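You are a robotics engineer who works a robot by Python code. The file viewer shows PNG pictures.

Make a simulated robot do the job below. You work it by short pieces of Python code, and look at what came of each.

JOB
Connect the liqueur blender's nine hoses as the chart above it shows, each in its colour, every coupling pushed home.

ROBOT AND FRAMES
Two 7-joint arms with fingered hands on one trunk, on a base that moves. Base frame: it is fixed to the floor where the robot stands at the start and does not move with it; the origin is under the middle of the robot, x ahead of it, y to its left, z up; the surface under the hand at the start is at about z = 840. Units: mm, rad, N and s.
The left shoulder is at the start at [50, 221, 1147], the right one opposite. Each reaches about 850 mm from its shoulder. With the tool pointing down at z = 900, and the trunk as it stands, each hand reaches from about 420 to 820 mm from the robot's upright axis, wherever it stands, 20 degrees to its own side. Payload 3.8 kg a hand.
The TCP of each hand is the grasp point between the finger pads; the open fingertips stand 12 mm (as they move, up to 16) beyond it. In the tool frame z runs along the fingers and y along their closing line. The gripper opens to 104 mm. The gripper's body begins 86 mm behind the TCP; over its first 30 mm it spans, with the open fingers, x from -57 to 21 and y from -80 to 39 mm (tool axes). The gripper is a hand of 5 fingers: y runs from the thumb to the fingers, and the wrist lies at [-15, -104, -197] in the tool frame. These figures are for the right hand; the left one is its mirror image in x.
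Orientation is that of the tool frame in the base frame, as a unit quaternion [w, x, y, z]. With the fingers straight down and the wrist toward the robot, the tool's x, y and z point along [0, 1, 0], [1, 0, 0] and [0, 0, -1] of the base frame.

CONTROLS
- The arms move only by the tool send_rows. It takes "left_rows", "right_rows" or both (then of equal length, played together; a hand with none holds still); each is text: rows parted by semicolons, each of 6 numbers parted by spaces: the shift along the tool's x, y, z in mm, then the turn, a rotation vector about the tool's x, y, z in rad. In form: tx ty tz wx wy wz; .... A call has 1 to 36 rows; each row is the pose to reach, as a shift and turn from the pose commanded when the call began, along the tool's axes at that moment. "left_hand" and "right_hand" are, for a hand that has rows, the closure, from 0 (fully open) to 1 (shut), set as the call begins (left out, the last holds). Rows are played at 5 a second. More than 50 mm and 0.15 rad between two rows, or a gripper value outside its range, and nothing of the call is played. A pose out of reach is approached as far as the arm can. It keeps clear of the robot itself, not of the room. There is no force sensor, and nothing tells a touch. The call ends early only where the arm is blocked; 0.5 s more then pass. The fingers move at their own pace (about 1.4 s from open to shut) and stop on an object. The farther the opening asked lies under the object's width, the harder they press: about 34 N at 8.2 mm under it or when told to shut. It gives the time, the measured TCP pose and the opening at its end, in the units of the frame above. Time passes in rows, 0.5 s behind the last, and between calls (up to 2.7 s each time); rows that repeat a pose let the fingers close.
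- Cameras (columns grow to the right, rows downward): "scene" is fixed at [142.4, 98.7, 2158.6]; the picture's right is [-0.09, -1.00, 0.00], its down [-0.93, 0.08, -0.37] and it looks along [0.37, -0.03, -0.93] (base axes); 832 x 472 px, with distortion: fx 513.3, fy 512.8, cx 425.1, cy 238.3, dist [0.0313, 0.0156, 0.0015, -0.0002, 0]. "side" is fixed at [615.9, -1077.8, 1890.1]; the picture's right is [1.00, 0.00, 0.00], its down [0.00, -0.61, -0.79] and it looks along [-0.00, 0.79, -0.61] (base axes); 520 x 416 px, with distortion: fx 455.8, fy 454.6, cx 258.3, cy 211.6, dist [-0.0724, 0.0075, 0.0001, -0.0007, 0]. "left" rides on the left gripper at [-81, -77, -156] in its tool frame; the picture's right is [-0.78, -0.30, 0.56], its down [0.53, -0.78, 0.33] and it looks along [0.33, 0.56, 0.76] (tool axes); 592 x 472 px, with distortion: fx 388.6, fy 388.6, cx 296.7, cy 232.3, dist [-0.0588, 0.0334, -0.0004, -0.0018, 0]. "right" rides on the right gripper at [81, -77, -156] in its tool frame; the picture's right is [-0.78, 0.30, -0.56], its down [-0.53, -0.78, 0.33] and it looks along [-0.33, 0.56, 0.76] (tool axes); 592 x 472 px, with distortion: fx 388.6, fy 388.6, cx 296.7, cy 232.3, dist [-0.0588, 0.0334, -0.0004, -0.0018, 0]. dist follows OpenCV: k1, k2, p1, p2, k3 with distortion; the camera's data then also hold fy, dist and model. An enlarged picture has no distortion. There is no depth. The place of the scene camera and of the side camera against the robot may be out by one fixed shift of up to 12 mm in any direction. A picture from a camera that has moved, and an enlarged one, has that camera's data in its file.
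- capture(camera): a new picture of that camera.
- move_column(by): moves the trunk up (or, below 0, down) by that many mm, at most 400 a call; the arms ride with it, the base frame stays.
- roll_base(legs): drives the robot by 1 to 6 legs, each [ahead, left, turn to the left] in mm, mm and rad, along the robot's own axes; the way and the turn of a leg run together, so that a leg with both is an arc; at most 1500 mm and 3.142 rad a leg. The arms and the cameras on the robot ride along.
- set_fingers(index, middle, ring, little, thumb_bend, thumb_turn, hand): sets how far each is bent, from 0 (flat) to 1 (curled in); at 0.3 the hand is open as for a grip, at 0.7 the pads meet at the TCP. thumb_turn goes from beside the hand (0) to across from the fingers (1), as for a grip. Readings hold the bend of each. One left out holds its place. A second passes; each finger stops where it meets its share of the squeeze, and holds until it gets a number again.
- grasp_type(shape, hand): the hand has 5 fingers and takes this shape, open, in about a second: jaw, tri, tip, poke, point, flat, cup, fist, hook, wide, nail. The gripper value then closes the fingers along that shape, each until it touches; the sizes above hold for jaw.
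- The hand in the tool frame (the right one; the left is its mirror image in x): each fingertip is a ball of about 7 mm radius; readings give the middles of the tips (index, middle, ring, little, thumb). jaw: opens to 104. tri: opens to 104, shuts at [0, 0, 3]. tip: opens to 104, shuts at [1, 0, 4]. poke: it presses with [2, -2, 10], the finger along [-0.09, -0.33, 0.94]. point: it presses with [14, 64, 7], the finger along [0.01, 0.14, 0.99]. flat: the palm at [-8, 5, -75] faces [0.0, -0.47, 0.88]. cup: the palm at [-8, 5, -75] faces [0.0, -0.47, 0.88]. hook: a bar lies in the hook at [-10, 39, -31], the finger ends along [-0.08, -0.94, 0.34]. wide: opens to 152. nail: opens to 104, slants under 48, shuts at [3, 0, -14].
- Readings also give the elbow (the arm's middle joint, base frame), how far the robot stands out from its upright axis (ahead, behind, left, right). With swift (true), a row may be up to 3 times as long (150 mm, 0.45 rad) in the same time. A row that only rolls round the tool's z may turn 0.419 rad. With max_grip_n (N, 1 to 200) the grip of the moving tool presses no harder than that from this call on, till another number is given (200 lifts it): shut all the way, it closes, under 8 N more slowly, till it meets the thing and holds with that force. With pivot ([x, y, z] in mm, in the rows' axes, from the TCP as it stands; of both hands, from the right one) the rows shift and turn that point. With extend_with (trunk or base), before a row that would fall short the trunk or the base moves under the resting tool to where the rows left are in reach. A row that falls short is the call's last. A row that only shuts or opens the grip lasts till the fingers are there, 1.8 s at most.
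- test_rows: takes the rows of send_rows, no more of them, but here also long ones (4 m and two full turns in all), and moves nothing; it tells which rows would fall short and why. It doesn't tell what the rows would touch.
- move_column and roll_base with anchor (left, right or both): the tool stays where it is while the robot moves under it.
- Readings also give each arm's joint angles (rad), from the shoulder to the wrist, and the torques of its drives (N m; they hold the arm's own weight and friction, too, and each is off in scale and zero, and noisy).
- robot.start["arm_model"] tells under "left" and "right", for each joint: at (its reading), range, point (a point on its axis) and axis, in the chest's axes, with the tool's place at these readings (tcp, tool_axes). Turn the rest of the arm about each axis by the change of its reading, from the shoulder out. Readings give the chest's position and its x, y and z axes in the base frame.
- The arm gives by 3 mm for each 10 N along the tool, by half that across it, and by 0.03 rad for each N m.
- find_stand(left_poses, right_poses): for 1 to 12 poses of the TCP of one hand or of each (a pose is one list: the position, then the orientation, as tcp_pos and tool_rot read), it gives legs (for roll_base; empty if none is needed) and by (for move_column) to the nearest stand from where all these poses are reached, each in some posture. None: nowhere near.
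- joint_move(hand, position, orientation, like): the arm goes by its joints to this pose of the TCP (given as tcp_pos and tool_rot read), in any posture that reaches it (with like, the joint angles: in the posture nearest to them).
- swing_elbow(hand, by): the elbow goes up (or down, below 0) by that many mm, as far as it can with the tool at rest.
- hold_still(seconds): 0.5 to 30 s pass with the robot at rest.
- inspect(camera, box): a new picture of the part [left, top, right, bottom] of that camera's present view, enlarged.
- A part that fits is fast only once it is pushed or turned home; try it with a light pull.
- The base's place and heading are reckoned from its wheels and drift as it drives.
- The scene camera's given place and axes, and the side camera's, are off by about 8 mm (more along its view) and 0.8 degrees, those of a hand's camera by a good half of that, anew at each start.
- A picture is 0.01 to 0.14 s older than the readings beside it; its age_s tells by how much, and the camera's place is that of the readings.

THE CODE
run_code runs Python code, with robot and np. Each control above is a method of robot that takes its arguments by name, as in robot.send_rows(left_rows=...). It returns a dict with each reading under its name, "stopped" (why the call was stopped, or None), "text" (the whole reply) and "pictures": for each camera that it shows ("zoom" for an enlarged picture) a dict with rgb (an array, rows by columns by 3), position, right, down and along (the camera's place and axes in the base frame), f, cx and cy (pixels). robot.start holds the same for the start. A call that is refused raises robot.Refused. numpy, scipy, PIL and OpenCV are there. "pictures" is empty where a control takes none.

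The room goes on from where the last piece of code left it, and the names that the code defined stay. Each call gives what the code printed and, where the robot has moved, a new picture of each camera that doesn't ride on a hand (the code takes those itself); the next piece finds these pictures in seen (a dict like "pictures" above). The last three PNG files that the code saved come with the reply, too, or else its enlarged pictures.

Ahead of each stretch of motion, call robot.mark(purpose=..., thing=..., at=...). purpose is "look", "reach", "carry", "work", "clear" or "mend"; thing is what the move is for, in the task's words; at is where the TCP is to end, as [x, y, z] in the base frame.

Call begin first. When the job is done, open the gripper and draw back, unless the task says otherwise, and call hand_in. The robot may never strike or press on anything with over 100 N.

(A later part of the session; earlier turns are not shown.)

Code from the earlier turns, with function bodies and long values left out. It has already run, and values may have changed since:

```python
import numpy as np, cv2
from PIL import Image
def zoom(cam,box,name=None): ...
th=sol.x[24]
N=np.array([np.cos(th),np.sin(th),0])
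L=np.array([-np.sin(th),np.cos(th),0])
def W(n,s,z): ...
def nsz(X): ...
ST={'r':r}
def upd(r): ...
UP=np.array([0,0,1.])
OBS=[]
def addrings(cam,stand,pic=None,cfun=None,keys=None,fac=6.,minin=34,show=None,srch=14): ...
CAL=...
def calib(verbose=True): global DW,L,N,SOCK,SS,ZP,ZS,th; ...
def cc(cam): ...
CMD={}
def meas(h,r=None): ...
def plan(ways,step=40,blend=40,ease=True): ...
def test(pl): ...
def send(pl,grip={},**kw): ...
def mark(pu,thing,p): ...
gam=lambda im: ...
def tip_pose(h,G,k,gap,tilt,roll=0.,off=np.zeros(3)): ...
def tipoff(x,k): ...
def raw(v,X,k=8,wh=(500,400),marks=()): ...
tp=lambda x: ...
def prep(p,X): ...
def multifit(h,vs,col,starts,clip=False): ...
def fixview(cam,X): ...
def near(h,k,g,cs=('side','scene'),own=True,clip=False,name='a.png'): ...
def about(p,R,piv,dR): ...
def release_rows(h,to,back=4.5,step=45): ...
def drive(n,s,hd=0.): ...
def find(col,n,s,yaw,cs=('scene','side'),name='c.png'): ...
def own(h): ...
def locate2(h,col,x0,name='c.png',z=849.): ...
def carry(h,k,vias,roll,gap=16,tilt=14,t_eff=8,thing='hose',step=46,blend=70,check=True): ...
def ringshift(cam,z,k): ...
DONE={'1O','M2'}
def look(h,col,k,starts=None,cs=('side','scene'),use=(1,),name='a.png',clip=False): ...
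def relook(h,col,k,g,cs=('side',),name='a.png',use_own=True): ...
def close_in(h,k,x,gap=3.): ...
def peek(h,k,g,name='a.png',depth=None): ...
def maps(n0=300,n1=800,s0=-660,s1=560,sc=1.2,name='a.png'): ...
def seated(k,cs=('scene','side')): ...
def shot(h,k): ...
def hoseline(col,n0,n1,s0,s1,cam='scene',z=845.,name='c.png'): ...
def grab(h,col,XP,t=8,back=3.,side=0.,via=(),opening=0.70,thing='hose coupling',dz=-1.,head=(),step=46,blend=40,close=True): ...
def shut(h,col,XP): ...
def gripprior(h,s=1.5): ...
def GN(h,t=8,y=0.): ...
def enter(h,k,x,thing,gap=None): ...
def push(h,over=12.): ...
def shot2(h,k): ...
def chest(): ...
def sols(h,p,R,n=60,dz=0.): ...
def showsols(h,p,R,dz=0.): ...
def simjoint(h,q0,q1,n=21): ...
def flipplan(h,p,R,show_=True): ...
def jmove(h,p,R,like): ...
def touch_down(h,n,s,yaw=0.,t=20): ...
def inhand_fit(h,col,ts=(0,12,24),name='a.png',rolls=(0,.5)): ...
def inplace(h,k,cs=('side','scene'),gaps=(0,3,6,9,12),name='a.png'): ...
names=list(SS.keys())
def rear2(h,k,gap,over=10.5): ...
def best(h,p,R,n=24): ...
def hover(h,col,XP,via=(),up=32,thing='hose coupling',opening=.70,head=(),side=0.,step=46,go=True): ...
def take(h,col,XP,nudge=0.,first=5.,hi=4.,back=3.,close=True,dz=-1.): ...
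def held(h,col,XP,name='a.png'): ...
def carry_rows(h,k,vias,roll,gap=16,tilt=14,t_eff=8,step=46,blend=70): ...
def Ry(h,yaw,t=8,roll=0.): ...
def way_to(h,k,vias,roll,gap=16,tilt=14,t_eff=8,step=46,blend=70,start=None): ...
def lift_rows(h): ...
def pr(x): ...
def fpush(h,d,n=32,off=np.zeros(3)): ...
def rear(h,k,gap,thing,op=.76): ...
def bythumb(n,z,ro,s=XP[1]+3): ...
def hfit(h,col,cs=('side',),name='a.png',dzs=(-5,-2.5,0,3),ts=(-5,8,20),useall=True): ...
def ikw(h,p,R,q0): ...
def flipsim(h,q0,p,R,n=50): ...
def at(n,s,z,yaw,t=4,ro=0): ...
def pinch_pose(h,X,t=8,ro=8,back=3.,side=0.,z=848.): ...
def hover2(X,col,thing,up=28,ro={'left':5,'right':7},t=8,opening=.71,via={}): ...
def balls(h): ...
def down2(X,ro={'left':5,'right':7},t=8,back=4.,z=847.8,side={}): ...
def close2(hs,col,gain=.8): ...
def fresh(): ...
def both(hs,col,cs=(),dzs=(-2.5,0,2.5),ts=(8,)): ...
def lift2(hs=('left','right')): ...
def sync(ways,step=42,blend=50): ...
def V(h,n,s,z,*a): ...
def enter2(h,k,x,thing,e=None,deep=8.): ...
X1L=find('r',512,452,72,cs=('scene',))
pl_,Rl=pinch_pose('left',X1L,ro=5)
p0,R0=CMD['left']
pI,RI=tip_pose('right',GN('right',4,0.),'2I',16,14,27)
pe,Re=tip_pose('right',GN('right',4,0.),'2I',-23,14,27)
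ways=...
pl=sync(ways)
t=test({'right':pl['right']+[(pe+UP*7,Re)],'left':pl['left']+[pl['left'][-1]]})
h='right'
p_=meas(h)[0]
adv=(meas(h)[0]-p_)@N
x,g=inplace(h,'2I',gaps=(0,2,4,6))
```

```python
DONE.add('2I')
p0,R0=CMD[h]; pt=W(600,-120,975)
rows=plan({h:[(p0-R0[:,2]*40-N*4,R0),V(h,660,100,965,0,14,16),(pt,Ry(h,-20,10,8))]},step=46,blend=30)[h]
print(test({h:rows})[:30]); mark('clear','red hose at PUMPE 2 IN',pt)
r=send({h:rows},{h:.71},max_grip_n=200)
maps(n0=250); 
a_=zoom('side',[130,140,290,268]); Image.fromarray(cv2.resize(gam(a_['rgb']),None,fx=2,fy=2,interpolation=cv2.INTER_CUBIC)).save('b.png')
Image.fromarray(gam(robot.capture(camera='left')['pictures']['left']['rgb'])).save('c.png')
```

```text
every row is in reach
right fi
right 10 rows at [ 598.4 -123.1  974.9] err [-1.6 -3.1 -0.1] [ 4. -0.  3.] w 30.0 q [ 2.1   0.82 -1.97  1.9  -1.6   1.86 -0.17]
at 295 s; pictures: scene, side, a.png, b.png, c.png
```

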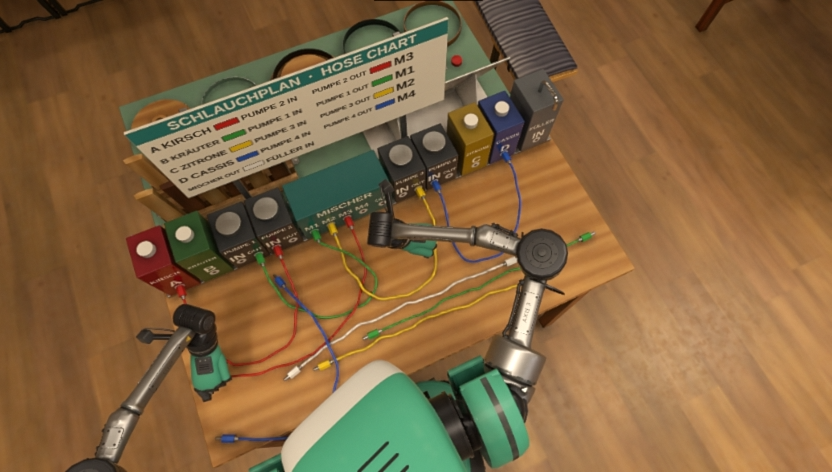

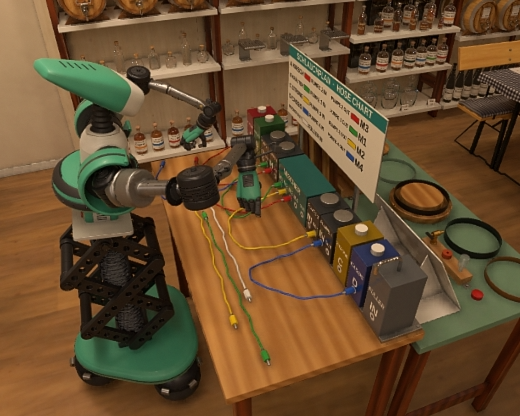

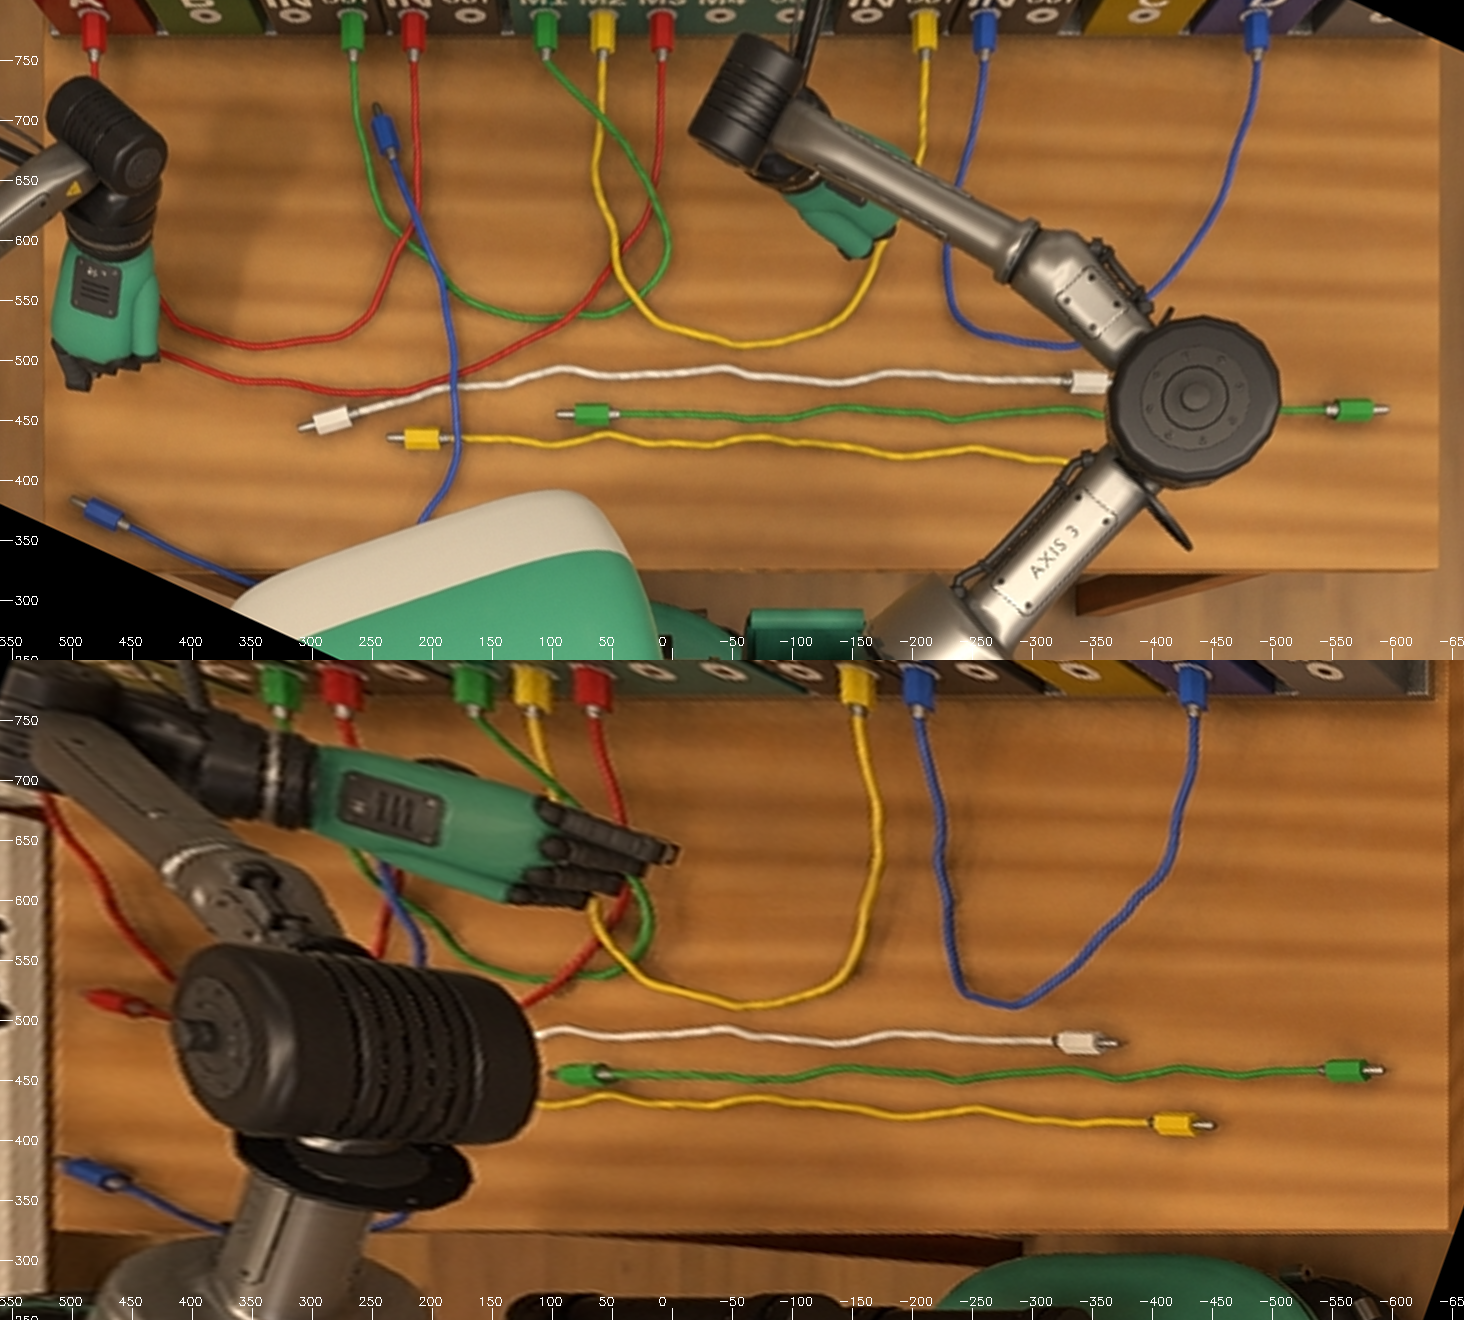

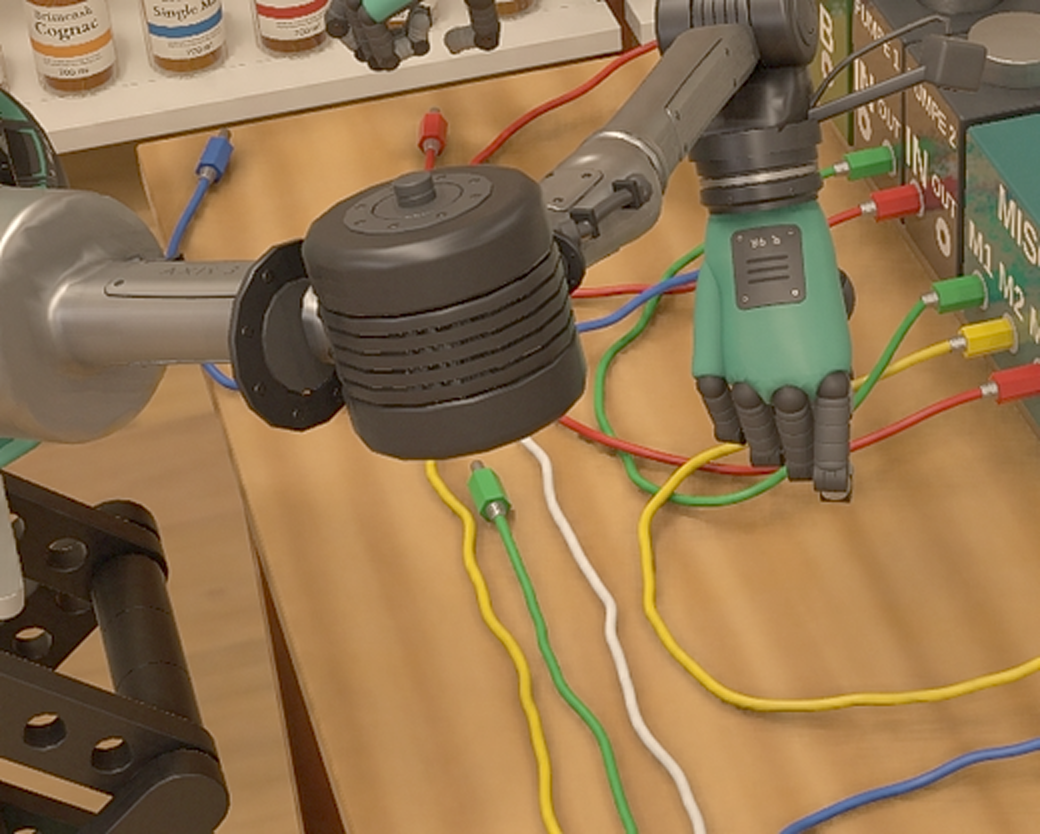

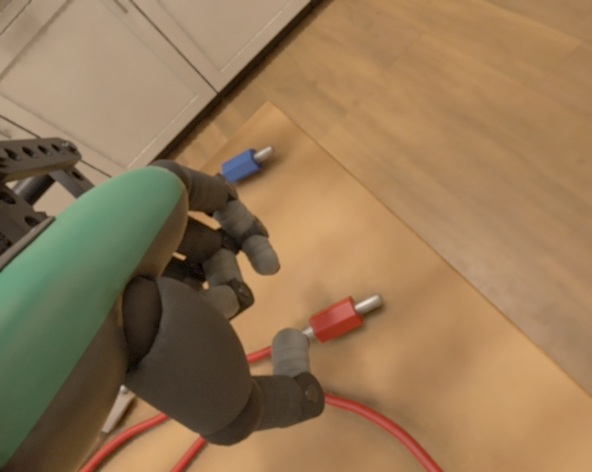

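```python
XBL=find('b',372,475,62,cs=('scene',))
XX=hover2({'left':XBL},'b','second blue hose, left coupling')
if XX: down2(XX)
```

```text
b n 370.4 s 471.3 z 850.2 yaw 64.3 pit 4.0 roll 2 sd [0.38 0.81 2.45] [0.3 0.8 0.9] [40.5]
left 6 rows at [372.3 466.7 862. ] err [ 1.3 -0.4  0.9] [ 0. -0.  3.] w 30.8 q [ 1.88  1.48 -2.1   2.42 -1.66  1.87  0.58]
plug n 371.0 s 471.2 z 847.6 yaw 65.8 pit 1.9 roll -6 [44.5] | free z 848.6
left 3 rows at [371.2 464.8 833.8] err [ 0.6 -1.6  0.9] [4. 1. 1.] w 31.2 q [ 1.81  1.44 -2.13  2.38 -1.7   1.8   0.61]
left off [-0.1 -1.4  0.9] balls [348.1 475.3 846.1] [388.8 456.3 850.6]
at 298 s; pictures: scene, side, c.png, a.png
```

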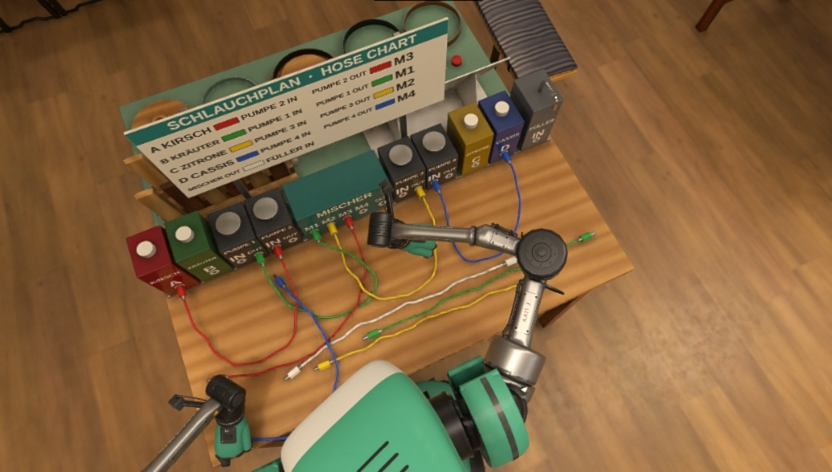

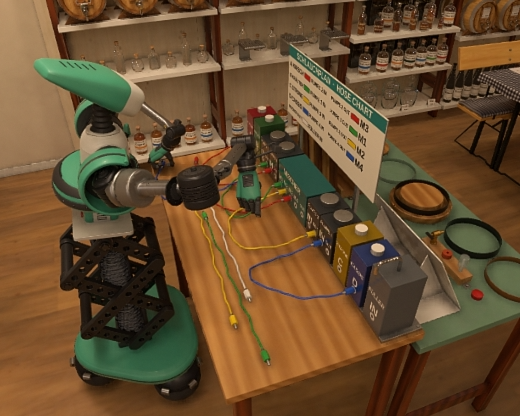

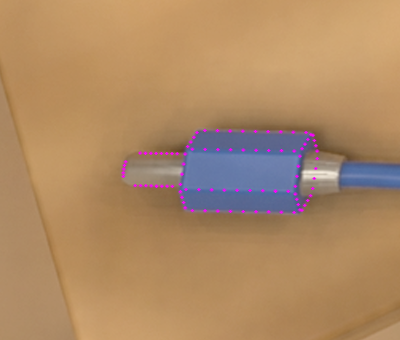

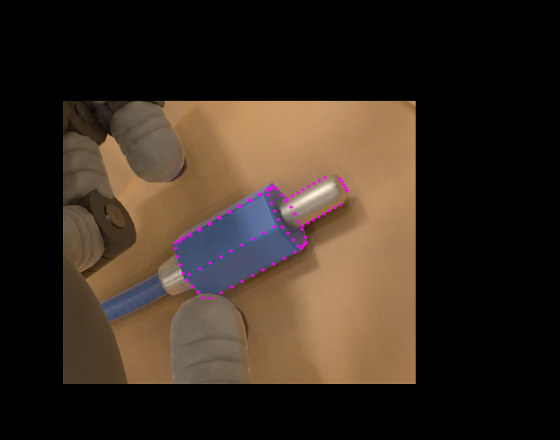

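```python
def close2(hs,gain=.8):
    pl={}
    for h in hs:
        e=meas(h)[0]-ST['P'][h][0]; e[2]=max(0,balls(h)[0][2]-846.6); p,R=CMD[h]; pl[h]=[(p-np.clip(e*gain,-2.5,2.5),R)]*4
    r=send(pl,{h:1.0 for h in hs},max_grip_n=5)
    if max(r[h+'_width'] for h in hs)>16.5: r=send({h:[CMD[h]] for h in hs},{h:1.0 for h in hs},max_grip_n=5)
    for h in hs: print(h,'off',nsz(meas(h)[0]-ST['P'][h][0]).round(1),'balls',*np.round(balls(h),1))
    return r
h='left'; r=close2([h])
if 9<r['left_width']<17:
    mark('carry','second blue hose, drawn out to the right',W(600,-390,850))
    r=send({h:[(CMD[h][0]+UP*d+N*d*.3,CMD[h][1]) for d in(1,4,10,18)]})
HX=both([h],'b')
```

```text
left 4 rows at [372.5 466.4 834.4] err [ 1.9 -1.   1.5] [2. 0. 1.] w 15.7 q [ 1.81  1.45 -2.13  2.38 -1.7   1.8   0.6 ]
left off [1.3 0.3 1.5] balls [357.7 475.  848.3] [383.5 461.2 852.1]
left 4 rows at [376.7 466.6 851. ] err [ 0.7 -0.9  0.1] [2. 0. 1.] w 13.0 q [ 1.84  1.46 -2.09  2.38 -1.66  1.84  0.59]
left balls [361.7 474.8 863.9] [387.4 463.  867. ]
[44.6] n 378.7 s 473.5 z 864.7 yaw 64.4 pit 4.6 roll 12 [ -9.   -0.2 -12.6] [-1.   -0.03  0.06]
[40.5] n 378.8 s 473.4 z 864.6 yaw 64.3 pit 4.4 roll -49 [ -9.   -0.2 -12.5] [-1.   -0.03  0.07]
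[39.8] n 378.7 s 473.4 z 864.5 yaw 64.5 pit 4.4 roll 11 [ -8.9  -0.2 -12.4] [-1.   -0.03  0.07]
at 301 s; pictures: scene, side, c.png
```

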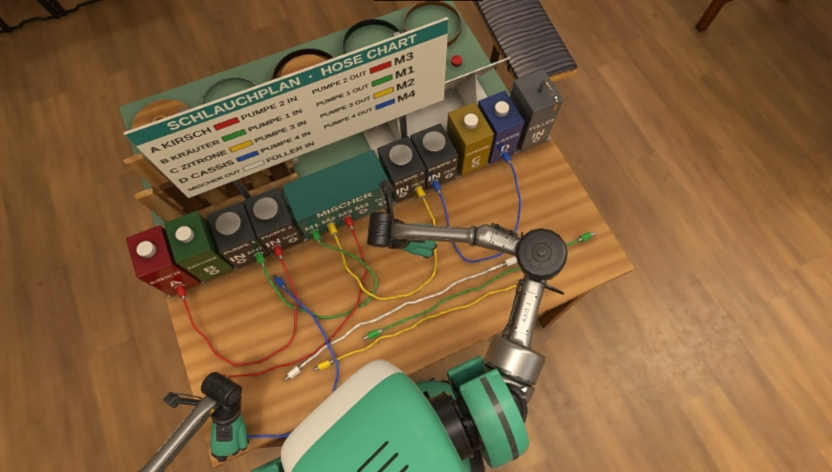

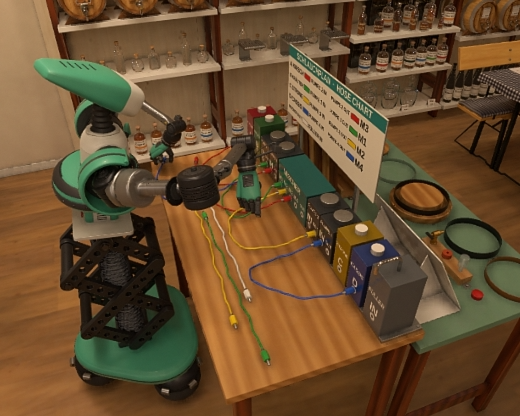

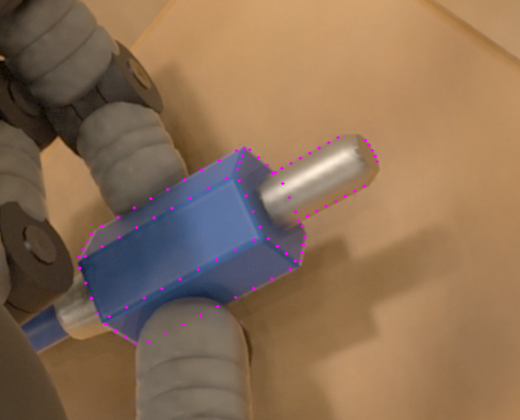

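```python
S0n=128
jobs={'Lset':('left',pinch_pose('left',[605,-390,0,np.radians(-90)])),'Lpull':('left',(W(540,-440,1020),Ry('left',-85,20))),
 'bR':('left',pinch_pose('left',[600,140,0,np.radians(85)])),'r1L':('left',pinch_pose('left',X1L)),
 'B':('left',tip_pose('left',GN('left',5,0.),'B',-22,17,10)),'1I':('left',tip_pose('left',GN('left',5,0.),'1I',-22,14,27)),
 'MO':('left',tip_pose('left',GN('left',5,0.),'MO',-22,14,8)),'3I':('left',tip_pose('left',GN('left',5,0.),'3I',-22,14,27)),
 '4O':('right',tip_pose('right',GN('right',5,0.),'4O',-22,14,27)),'y2R':('right',pinch_pose('right',[413,-429,0,np.radians(-90)])),'wR':('right',pinch_pose('right',[482,-350,0,np.radians(-90)]))}
for s0 in(-160,-190,-220):
    print(s0,*[f"{k} {best(h_,p+L*(S0n-s0),R,26)} |" for k,(h_,(p,R)) in jobs.items()])
```

```text
-160 Lset  0.19/ 0.19 | Lpull  0.16/ 0.16 | bR  0.03/ 0.04 | r1L  0.20/ 0.45 | B  0.65/ 0.73 | 1I  0.84/ 0.69 | MO  0.22/ 0.35 | 3I  0.59/ 0.36 | 4O  0.53/ 0.48 | y2R  0.32/ 0.31 | wR  0.15/ 0.06 |
-190 Lset  0.32/ 0.30 | Lpull  0.24/ 0.27 | bR  0.21/ 0.19 | r1L  0.54/ 0.52 | B  0.67/ 0.82 | 1I  0.86/ 0.88 | MO  0.48/ 0.21 | 3I  0.61/ 0.38 | 4O  0.64/ 0.44 | y2R  0.32/ 0.19 | wR  0.41/ 0.37 |
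-220 Lset  0.40/ 0.42 | Lpull  0.37/ 0.37 | bR  0.33/ 0.10 | r1L  0.63/ 0.30 | B  0.49/ 0.85 | 1I  0.82/ 0.88 | MO  0.36/ 0.31 | 3I  0.60/ 0.06 | 4O  0.52/ 0.41 | y2R  0.32/ 0.34 | wR  0.48/ 0.05 |
at 301 s; pictures: none, as the robot has not moved
```

```python
ways={'left':[V('left',410,465,920,62,14,5),V('left',475,420,1050,45,22,5),V('left',515,270,1115,-5,25,3),V('left',525,110,1110,-50,25,3),V('left',525,25,1090,-72,24,3)],
      'right':[V('right',590,-170,980,-25,10,8),V('right',570,-250,990,-35,10,8),V('right',540,-330,995,-45,10,8),V('right',510,-380,1000,-55,10,8),V('right',500,-390,1000,-60,10,8)]}
pl=sync(ways,step=44); t=test(pl); print(len(pl['left']),t[:300])
if t.startswith('every'):
    r=send(pl); maps(n0=250)
    Image.fromarray(gam(own('left')['rgb'])).save('b.png')
```

```text
24 right hand would fall short: row 20, 21, 22, 23, 24 (row 20: joint 3, 6 at its end (1 is at the shoulder); short by 8.0 mm and 0.035 rad; another posture of the arm reaches the last pose; with extend_with the robot looks for a place from which the rows are in reach)
left fingertips at the last pose,
at 301 s; pictures: scene, side
```

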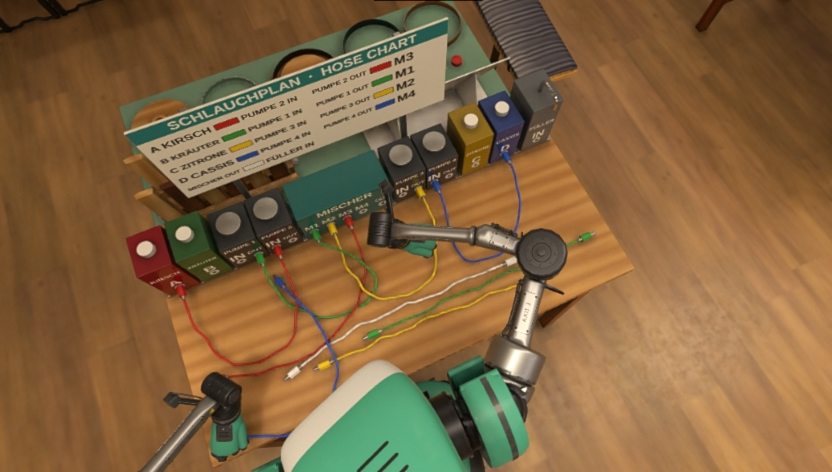

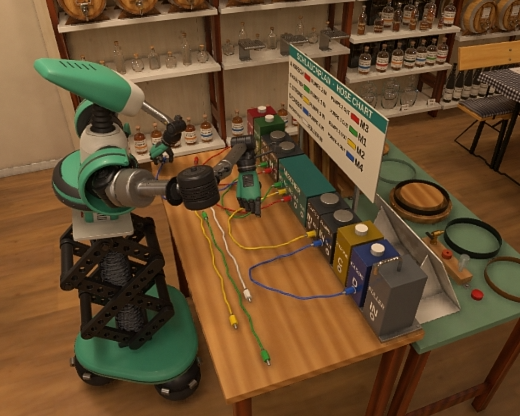

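```python
ways['right']=[V('right',590,-170,975,-22,12,6),V('right',575,-250,970,-30,14,4),V('right',555,-330,965,-38,16,2),V('right',535,-380,960,-45,18,0),V('right',530,-390,955,-48,18,0)]
pl=sync(ways,step=44); t=test(pl); print(len(pl['left']),t[:300])
if t.startswith('every'):
    r=send(pl); maps(n0=250)
    Image.fromarray(gam(own('left')['rgb'])).save('b.png')
```

```text
24 every row is in reach
left fingertips at the last pose, as now bent (base frame): [[494.0, 217.0, 1104.0], [466.0, 229.0, 1138.0], [453.0, 241.0, 1138.0], [444.0, 250.0, 1138.0], [472.0, 200.0, 1107.0]]
right fingertips at the last pose, as now bent (base frame): [[620.0, -202.0, 967.0], [615.0, -16
left 24 rows at [ 526.    23.3 1092.1] err [ 1.  -1.7  2.1] [ 5. -2.  2.] w 11.6 q [ 2.37  0.31 -1.73  2.07 -1.71  1.31 -0.85]
right 24 rows at [ 528.4 -391.5  953.5] err [-1.6 -1.5 -1.5] [ 9.  1. -2.] w 30.0 q [ 2.17  1.39 -2.14  1.86 -1.98  1.99 -0.26]
at 306 s; pictures: scene, side, a.png, b.png
```

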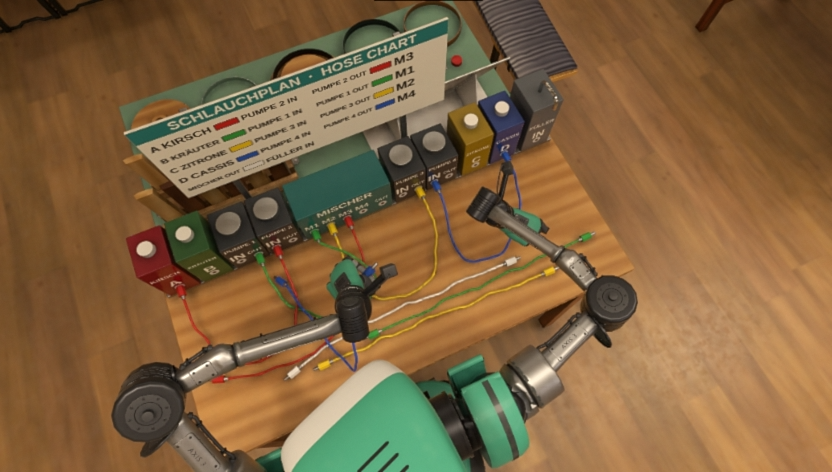

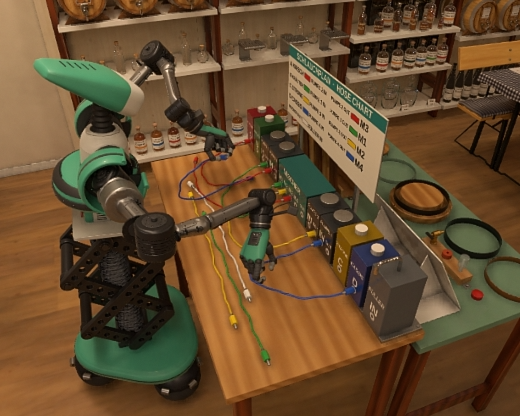

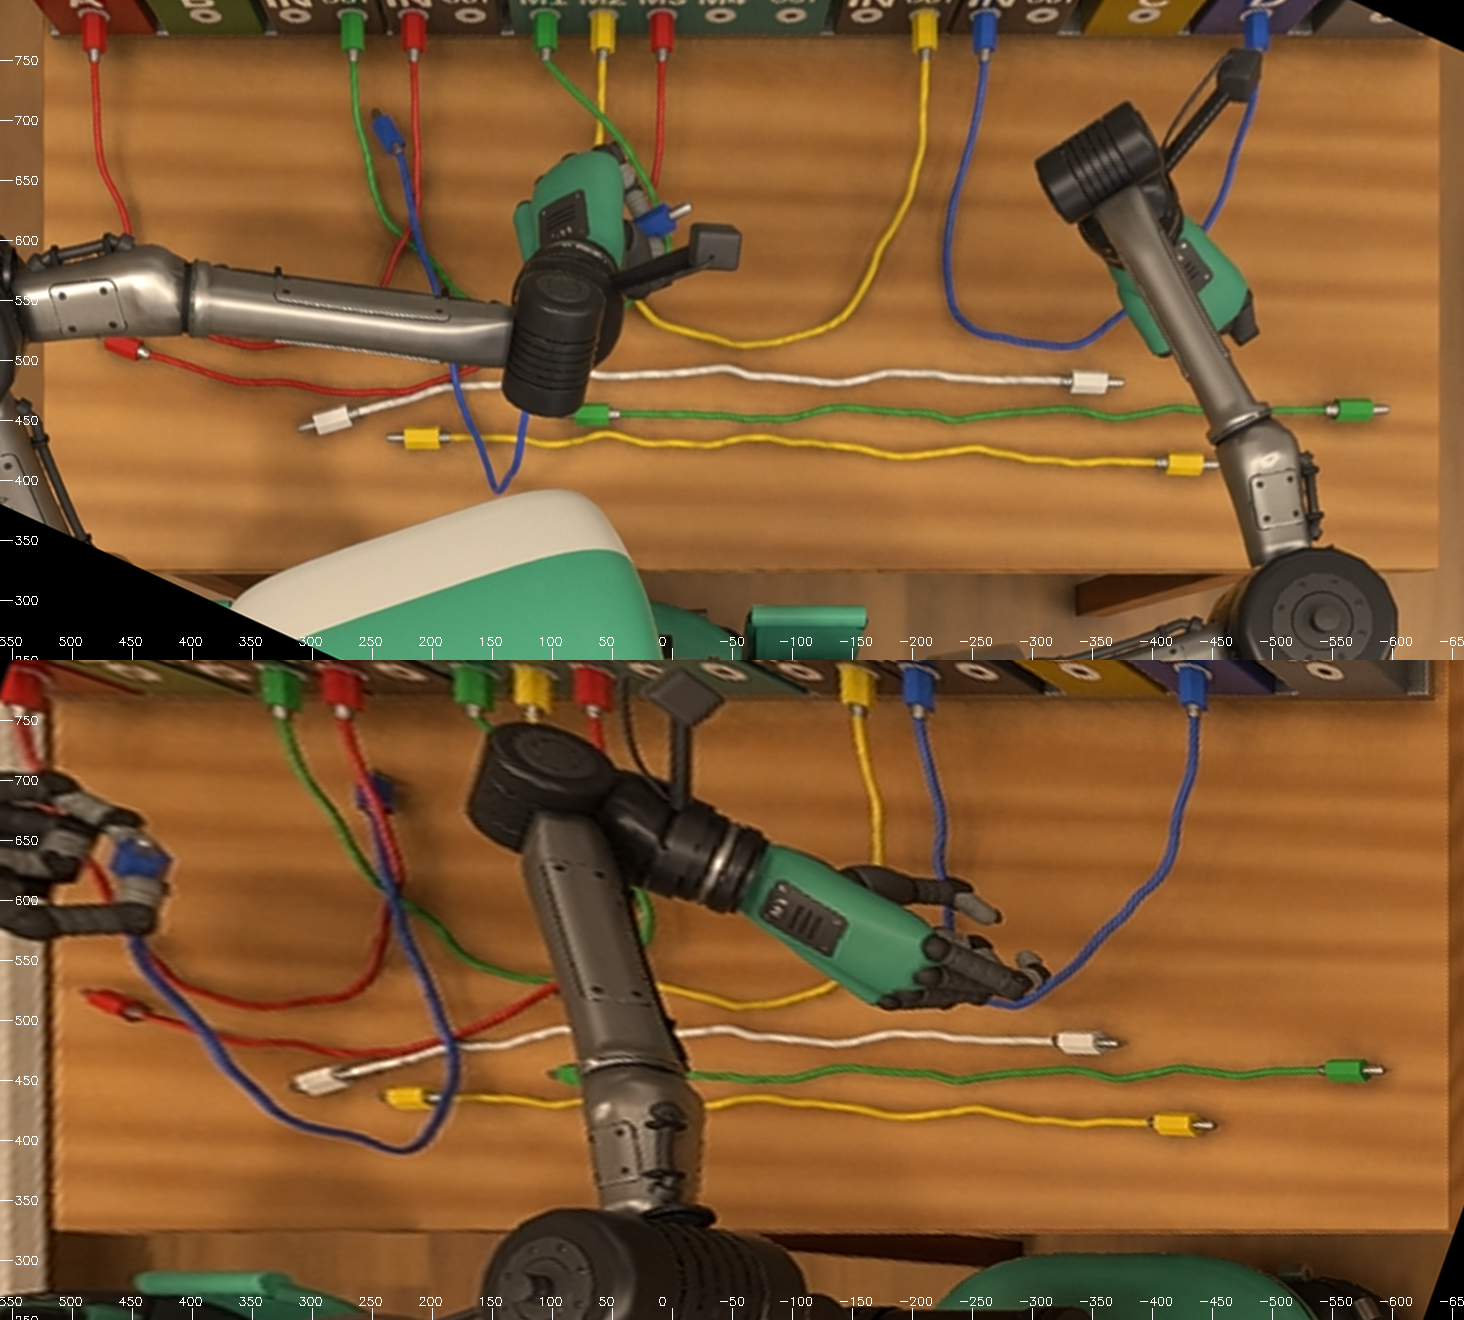

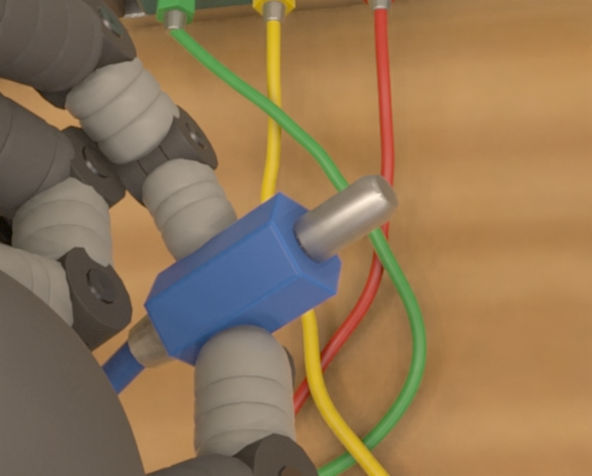

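```python
drive(126,-200); maps(n0=250)
for cam in('left','right'):
    o=addrings(cam,CAL['stand'],cfun=cc(cam),fac=5,keys=[k for k in names if k not in DONE]); print(cam,list(o))
print(ST['r']['left_width'])
```

```text
stand [ 123.1 -204.5    0. ] 0.006 {'left': array([ 524., -299., 1092.]), 'right': array([ 531., -714.,  955.])}
left ['2O', '4O', 'C', 'F']
right []
11.6
at 310 s; pictures: scene, side, a.png
```

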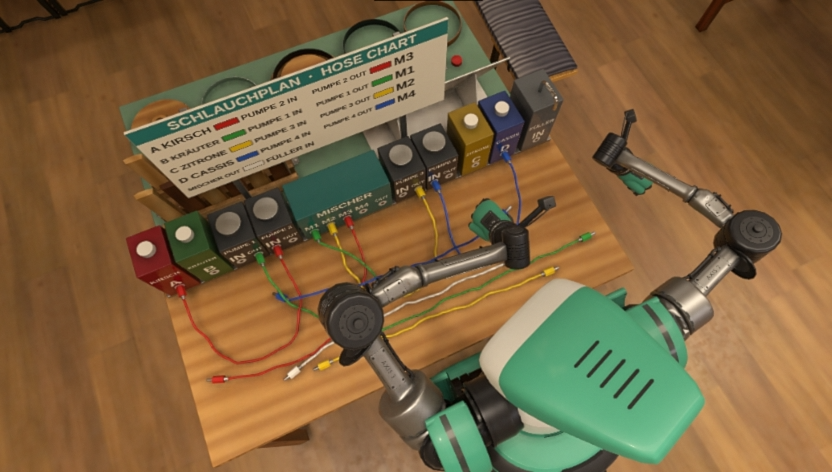

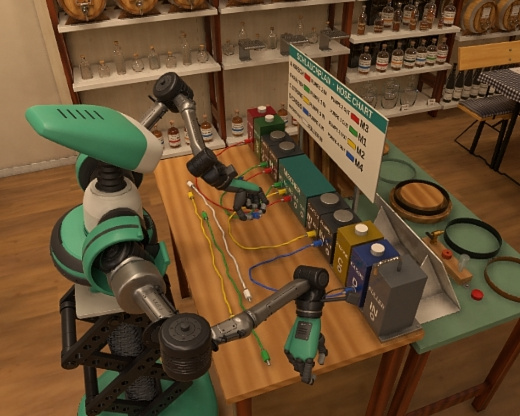

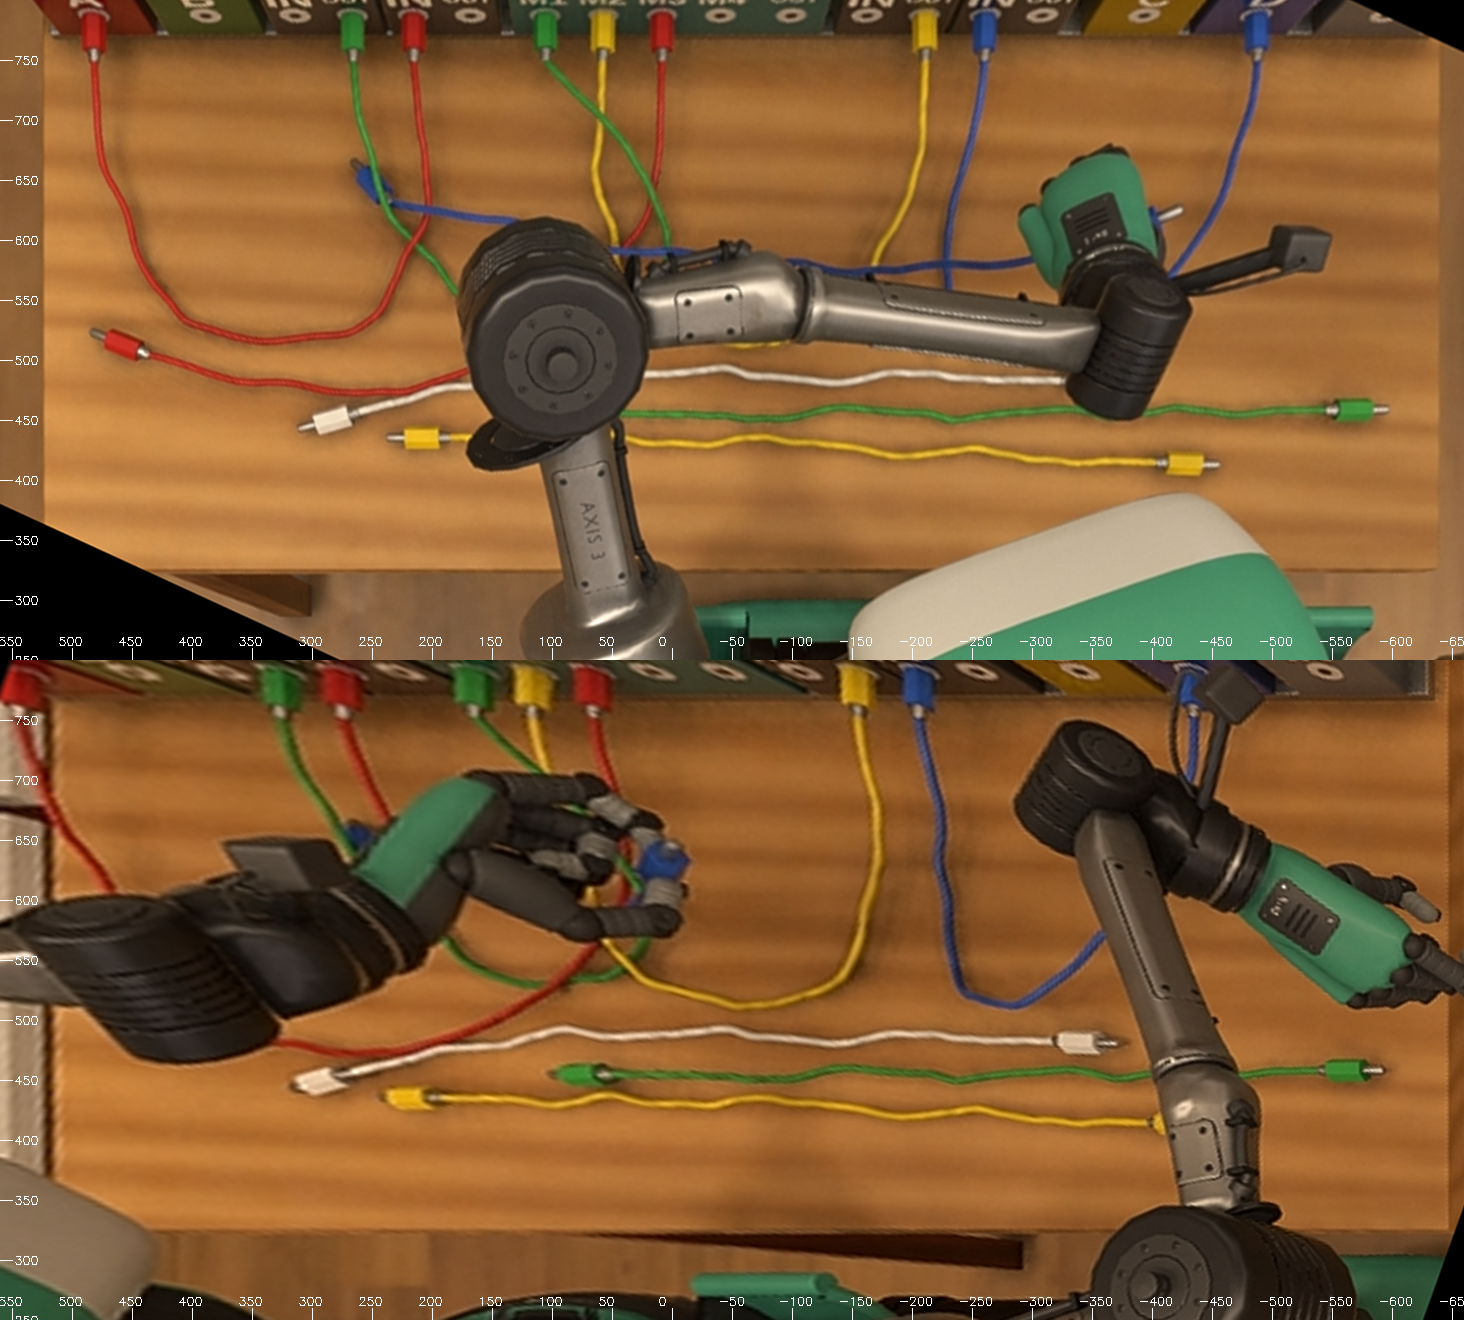

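```python
print([(o[0],o[2],o[4],np.round(o[5])) for o in OBS[-4:]])
OBS[:]=[o for o in OBS if not(o[2]==CAL['stand'] and o[4]=='2O')]
calib()
v=fixview('scene',W(635,225,855)); Image.fromarray(raw(v,W(635,225,855),k=4.5,wh=(800,600))).save('a.png')
Image.fromarray(gam(own('left')['rgb'])).save('b.png')
Image.fromarray(gam(robot.capture(camera='right')['pictures']['right']['rgb'])).save('c.png')
```

```text
[('left', 5, '2O', array([ 41., 246.])), ('left', 5, '4O', array([286., 243.])), ('left', 5, 'C', array([285., 241.])), ('left', 5, 'F', array([460., 237.]))]
rms 0.3 wall [  0.359 765.262 889.205 852.429] sd [0.002 1.574 1.648 1.728] s 9.0 1.8
scene [-4.9 -9.5 -5.4] [-12.2  -8.2 -14.7]
side [14.9  0.4  9.2] [ -4.3 -18.1  -3.2]
left [ 3.9 -2.4  3.4] [-2.9 -5.1 -0.7]
right [-0.9  1.2 -1.9] [-4.6 -3.3  3.9]
{0: array([ 0.369,  1.419, -0.01 ]), 1: array([ 0.024,  0.499, -0.009]), 2: array([ 1.214, -1.176, -0.006]), 3: array([ 1.829, -2.351, -0.001]), 4: array([ 1.346,  0.244, -0.002])} last views [array([ 0.2, -0. , -0. ,  0. ,  0.2, -0. ]), array([ 0.2,  0. , -0.8, -0.2, -0.1, -0.3]), array([-0. , -0. , -0.1,  0.4,  0. ,  1. ])]
at 310 s; pictures: a.png, b.png, c.png
```

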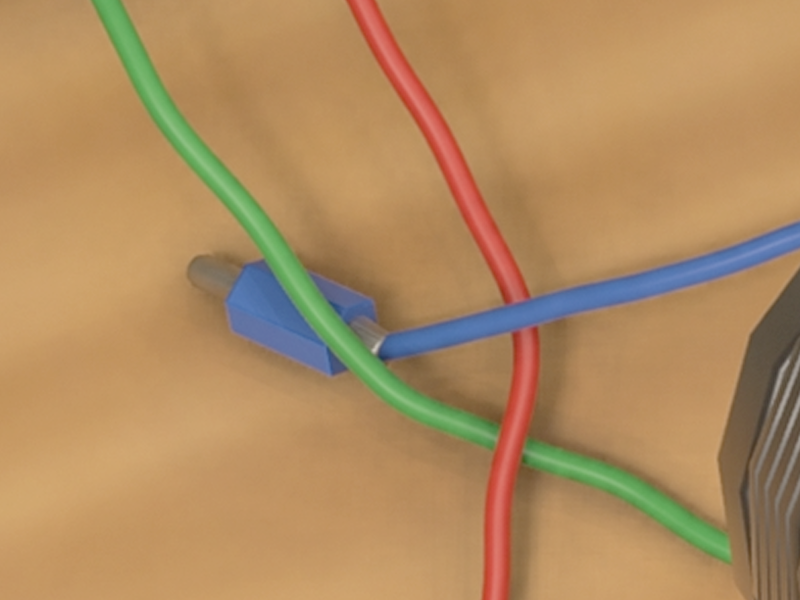

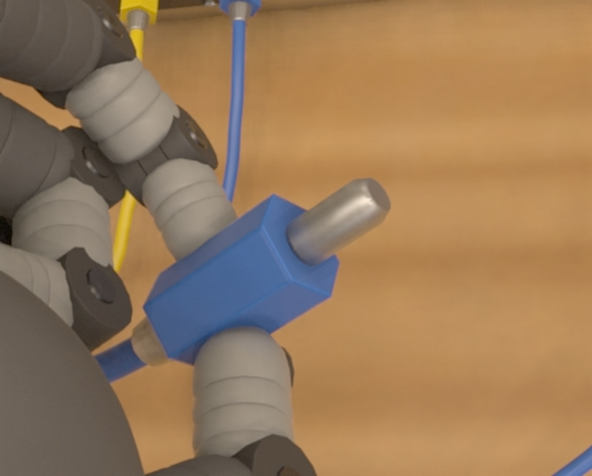

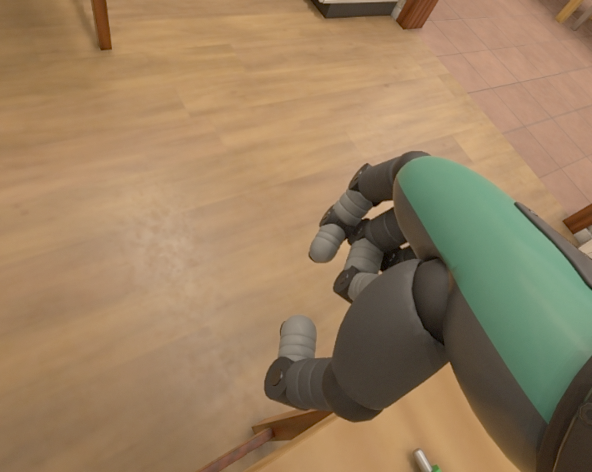

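```python
h='left'
rows=plan({h:[V(h,522,-420,1088,-80,24,3)]},step=22)[h]
t=test({h:rows}); print(len(rows),t[:200])
if t.startswith('every'):
    r=send({h:rows}); maps(n0=250)
    v=fixview('scene',W(620,170,855)); Image.fromarray(raw(v,W(620,170,855),k=3.5,wh=(800,600))).save('b.png')
```

```text
7 every row is in reach
left fingertips at the last pose, as now bent (base frame): [[647.0, -203.0, 1101.0], [621.0, -186.0, 1136.0], [610.0, -172.0, 1135.0], [603.0, -161.0, 1135.0], [623.0, -217.0, 1
left 7 rows at [ 521.2 -422.9 1087.8] err [-0.8 -2.9 -0.2] [-2.  2. -1.] w 10.9 q [ 2.27 -0.03 -1.67  1.72 -1.73  1.26 -0.97]
at 312 s; pictures: scene, side, a.png, b.png
```

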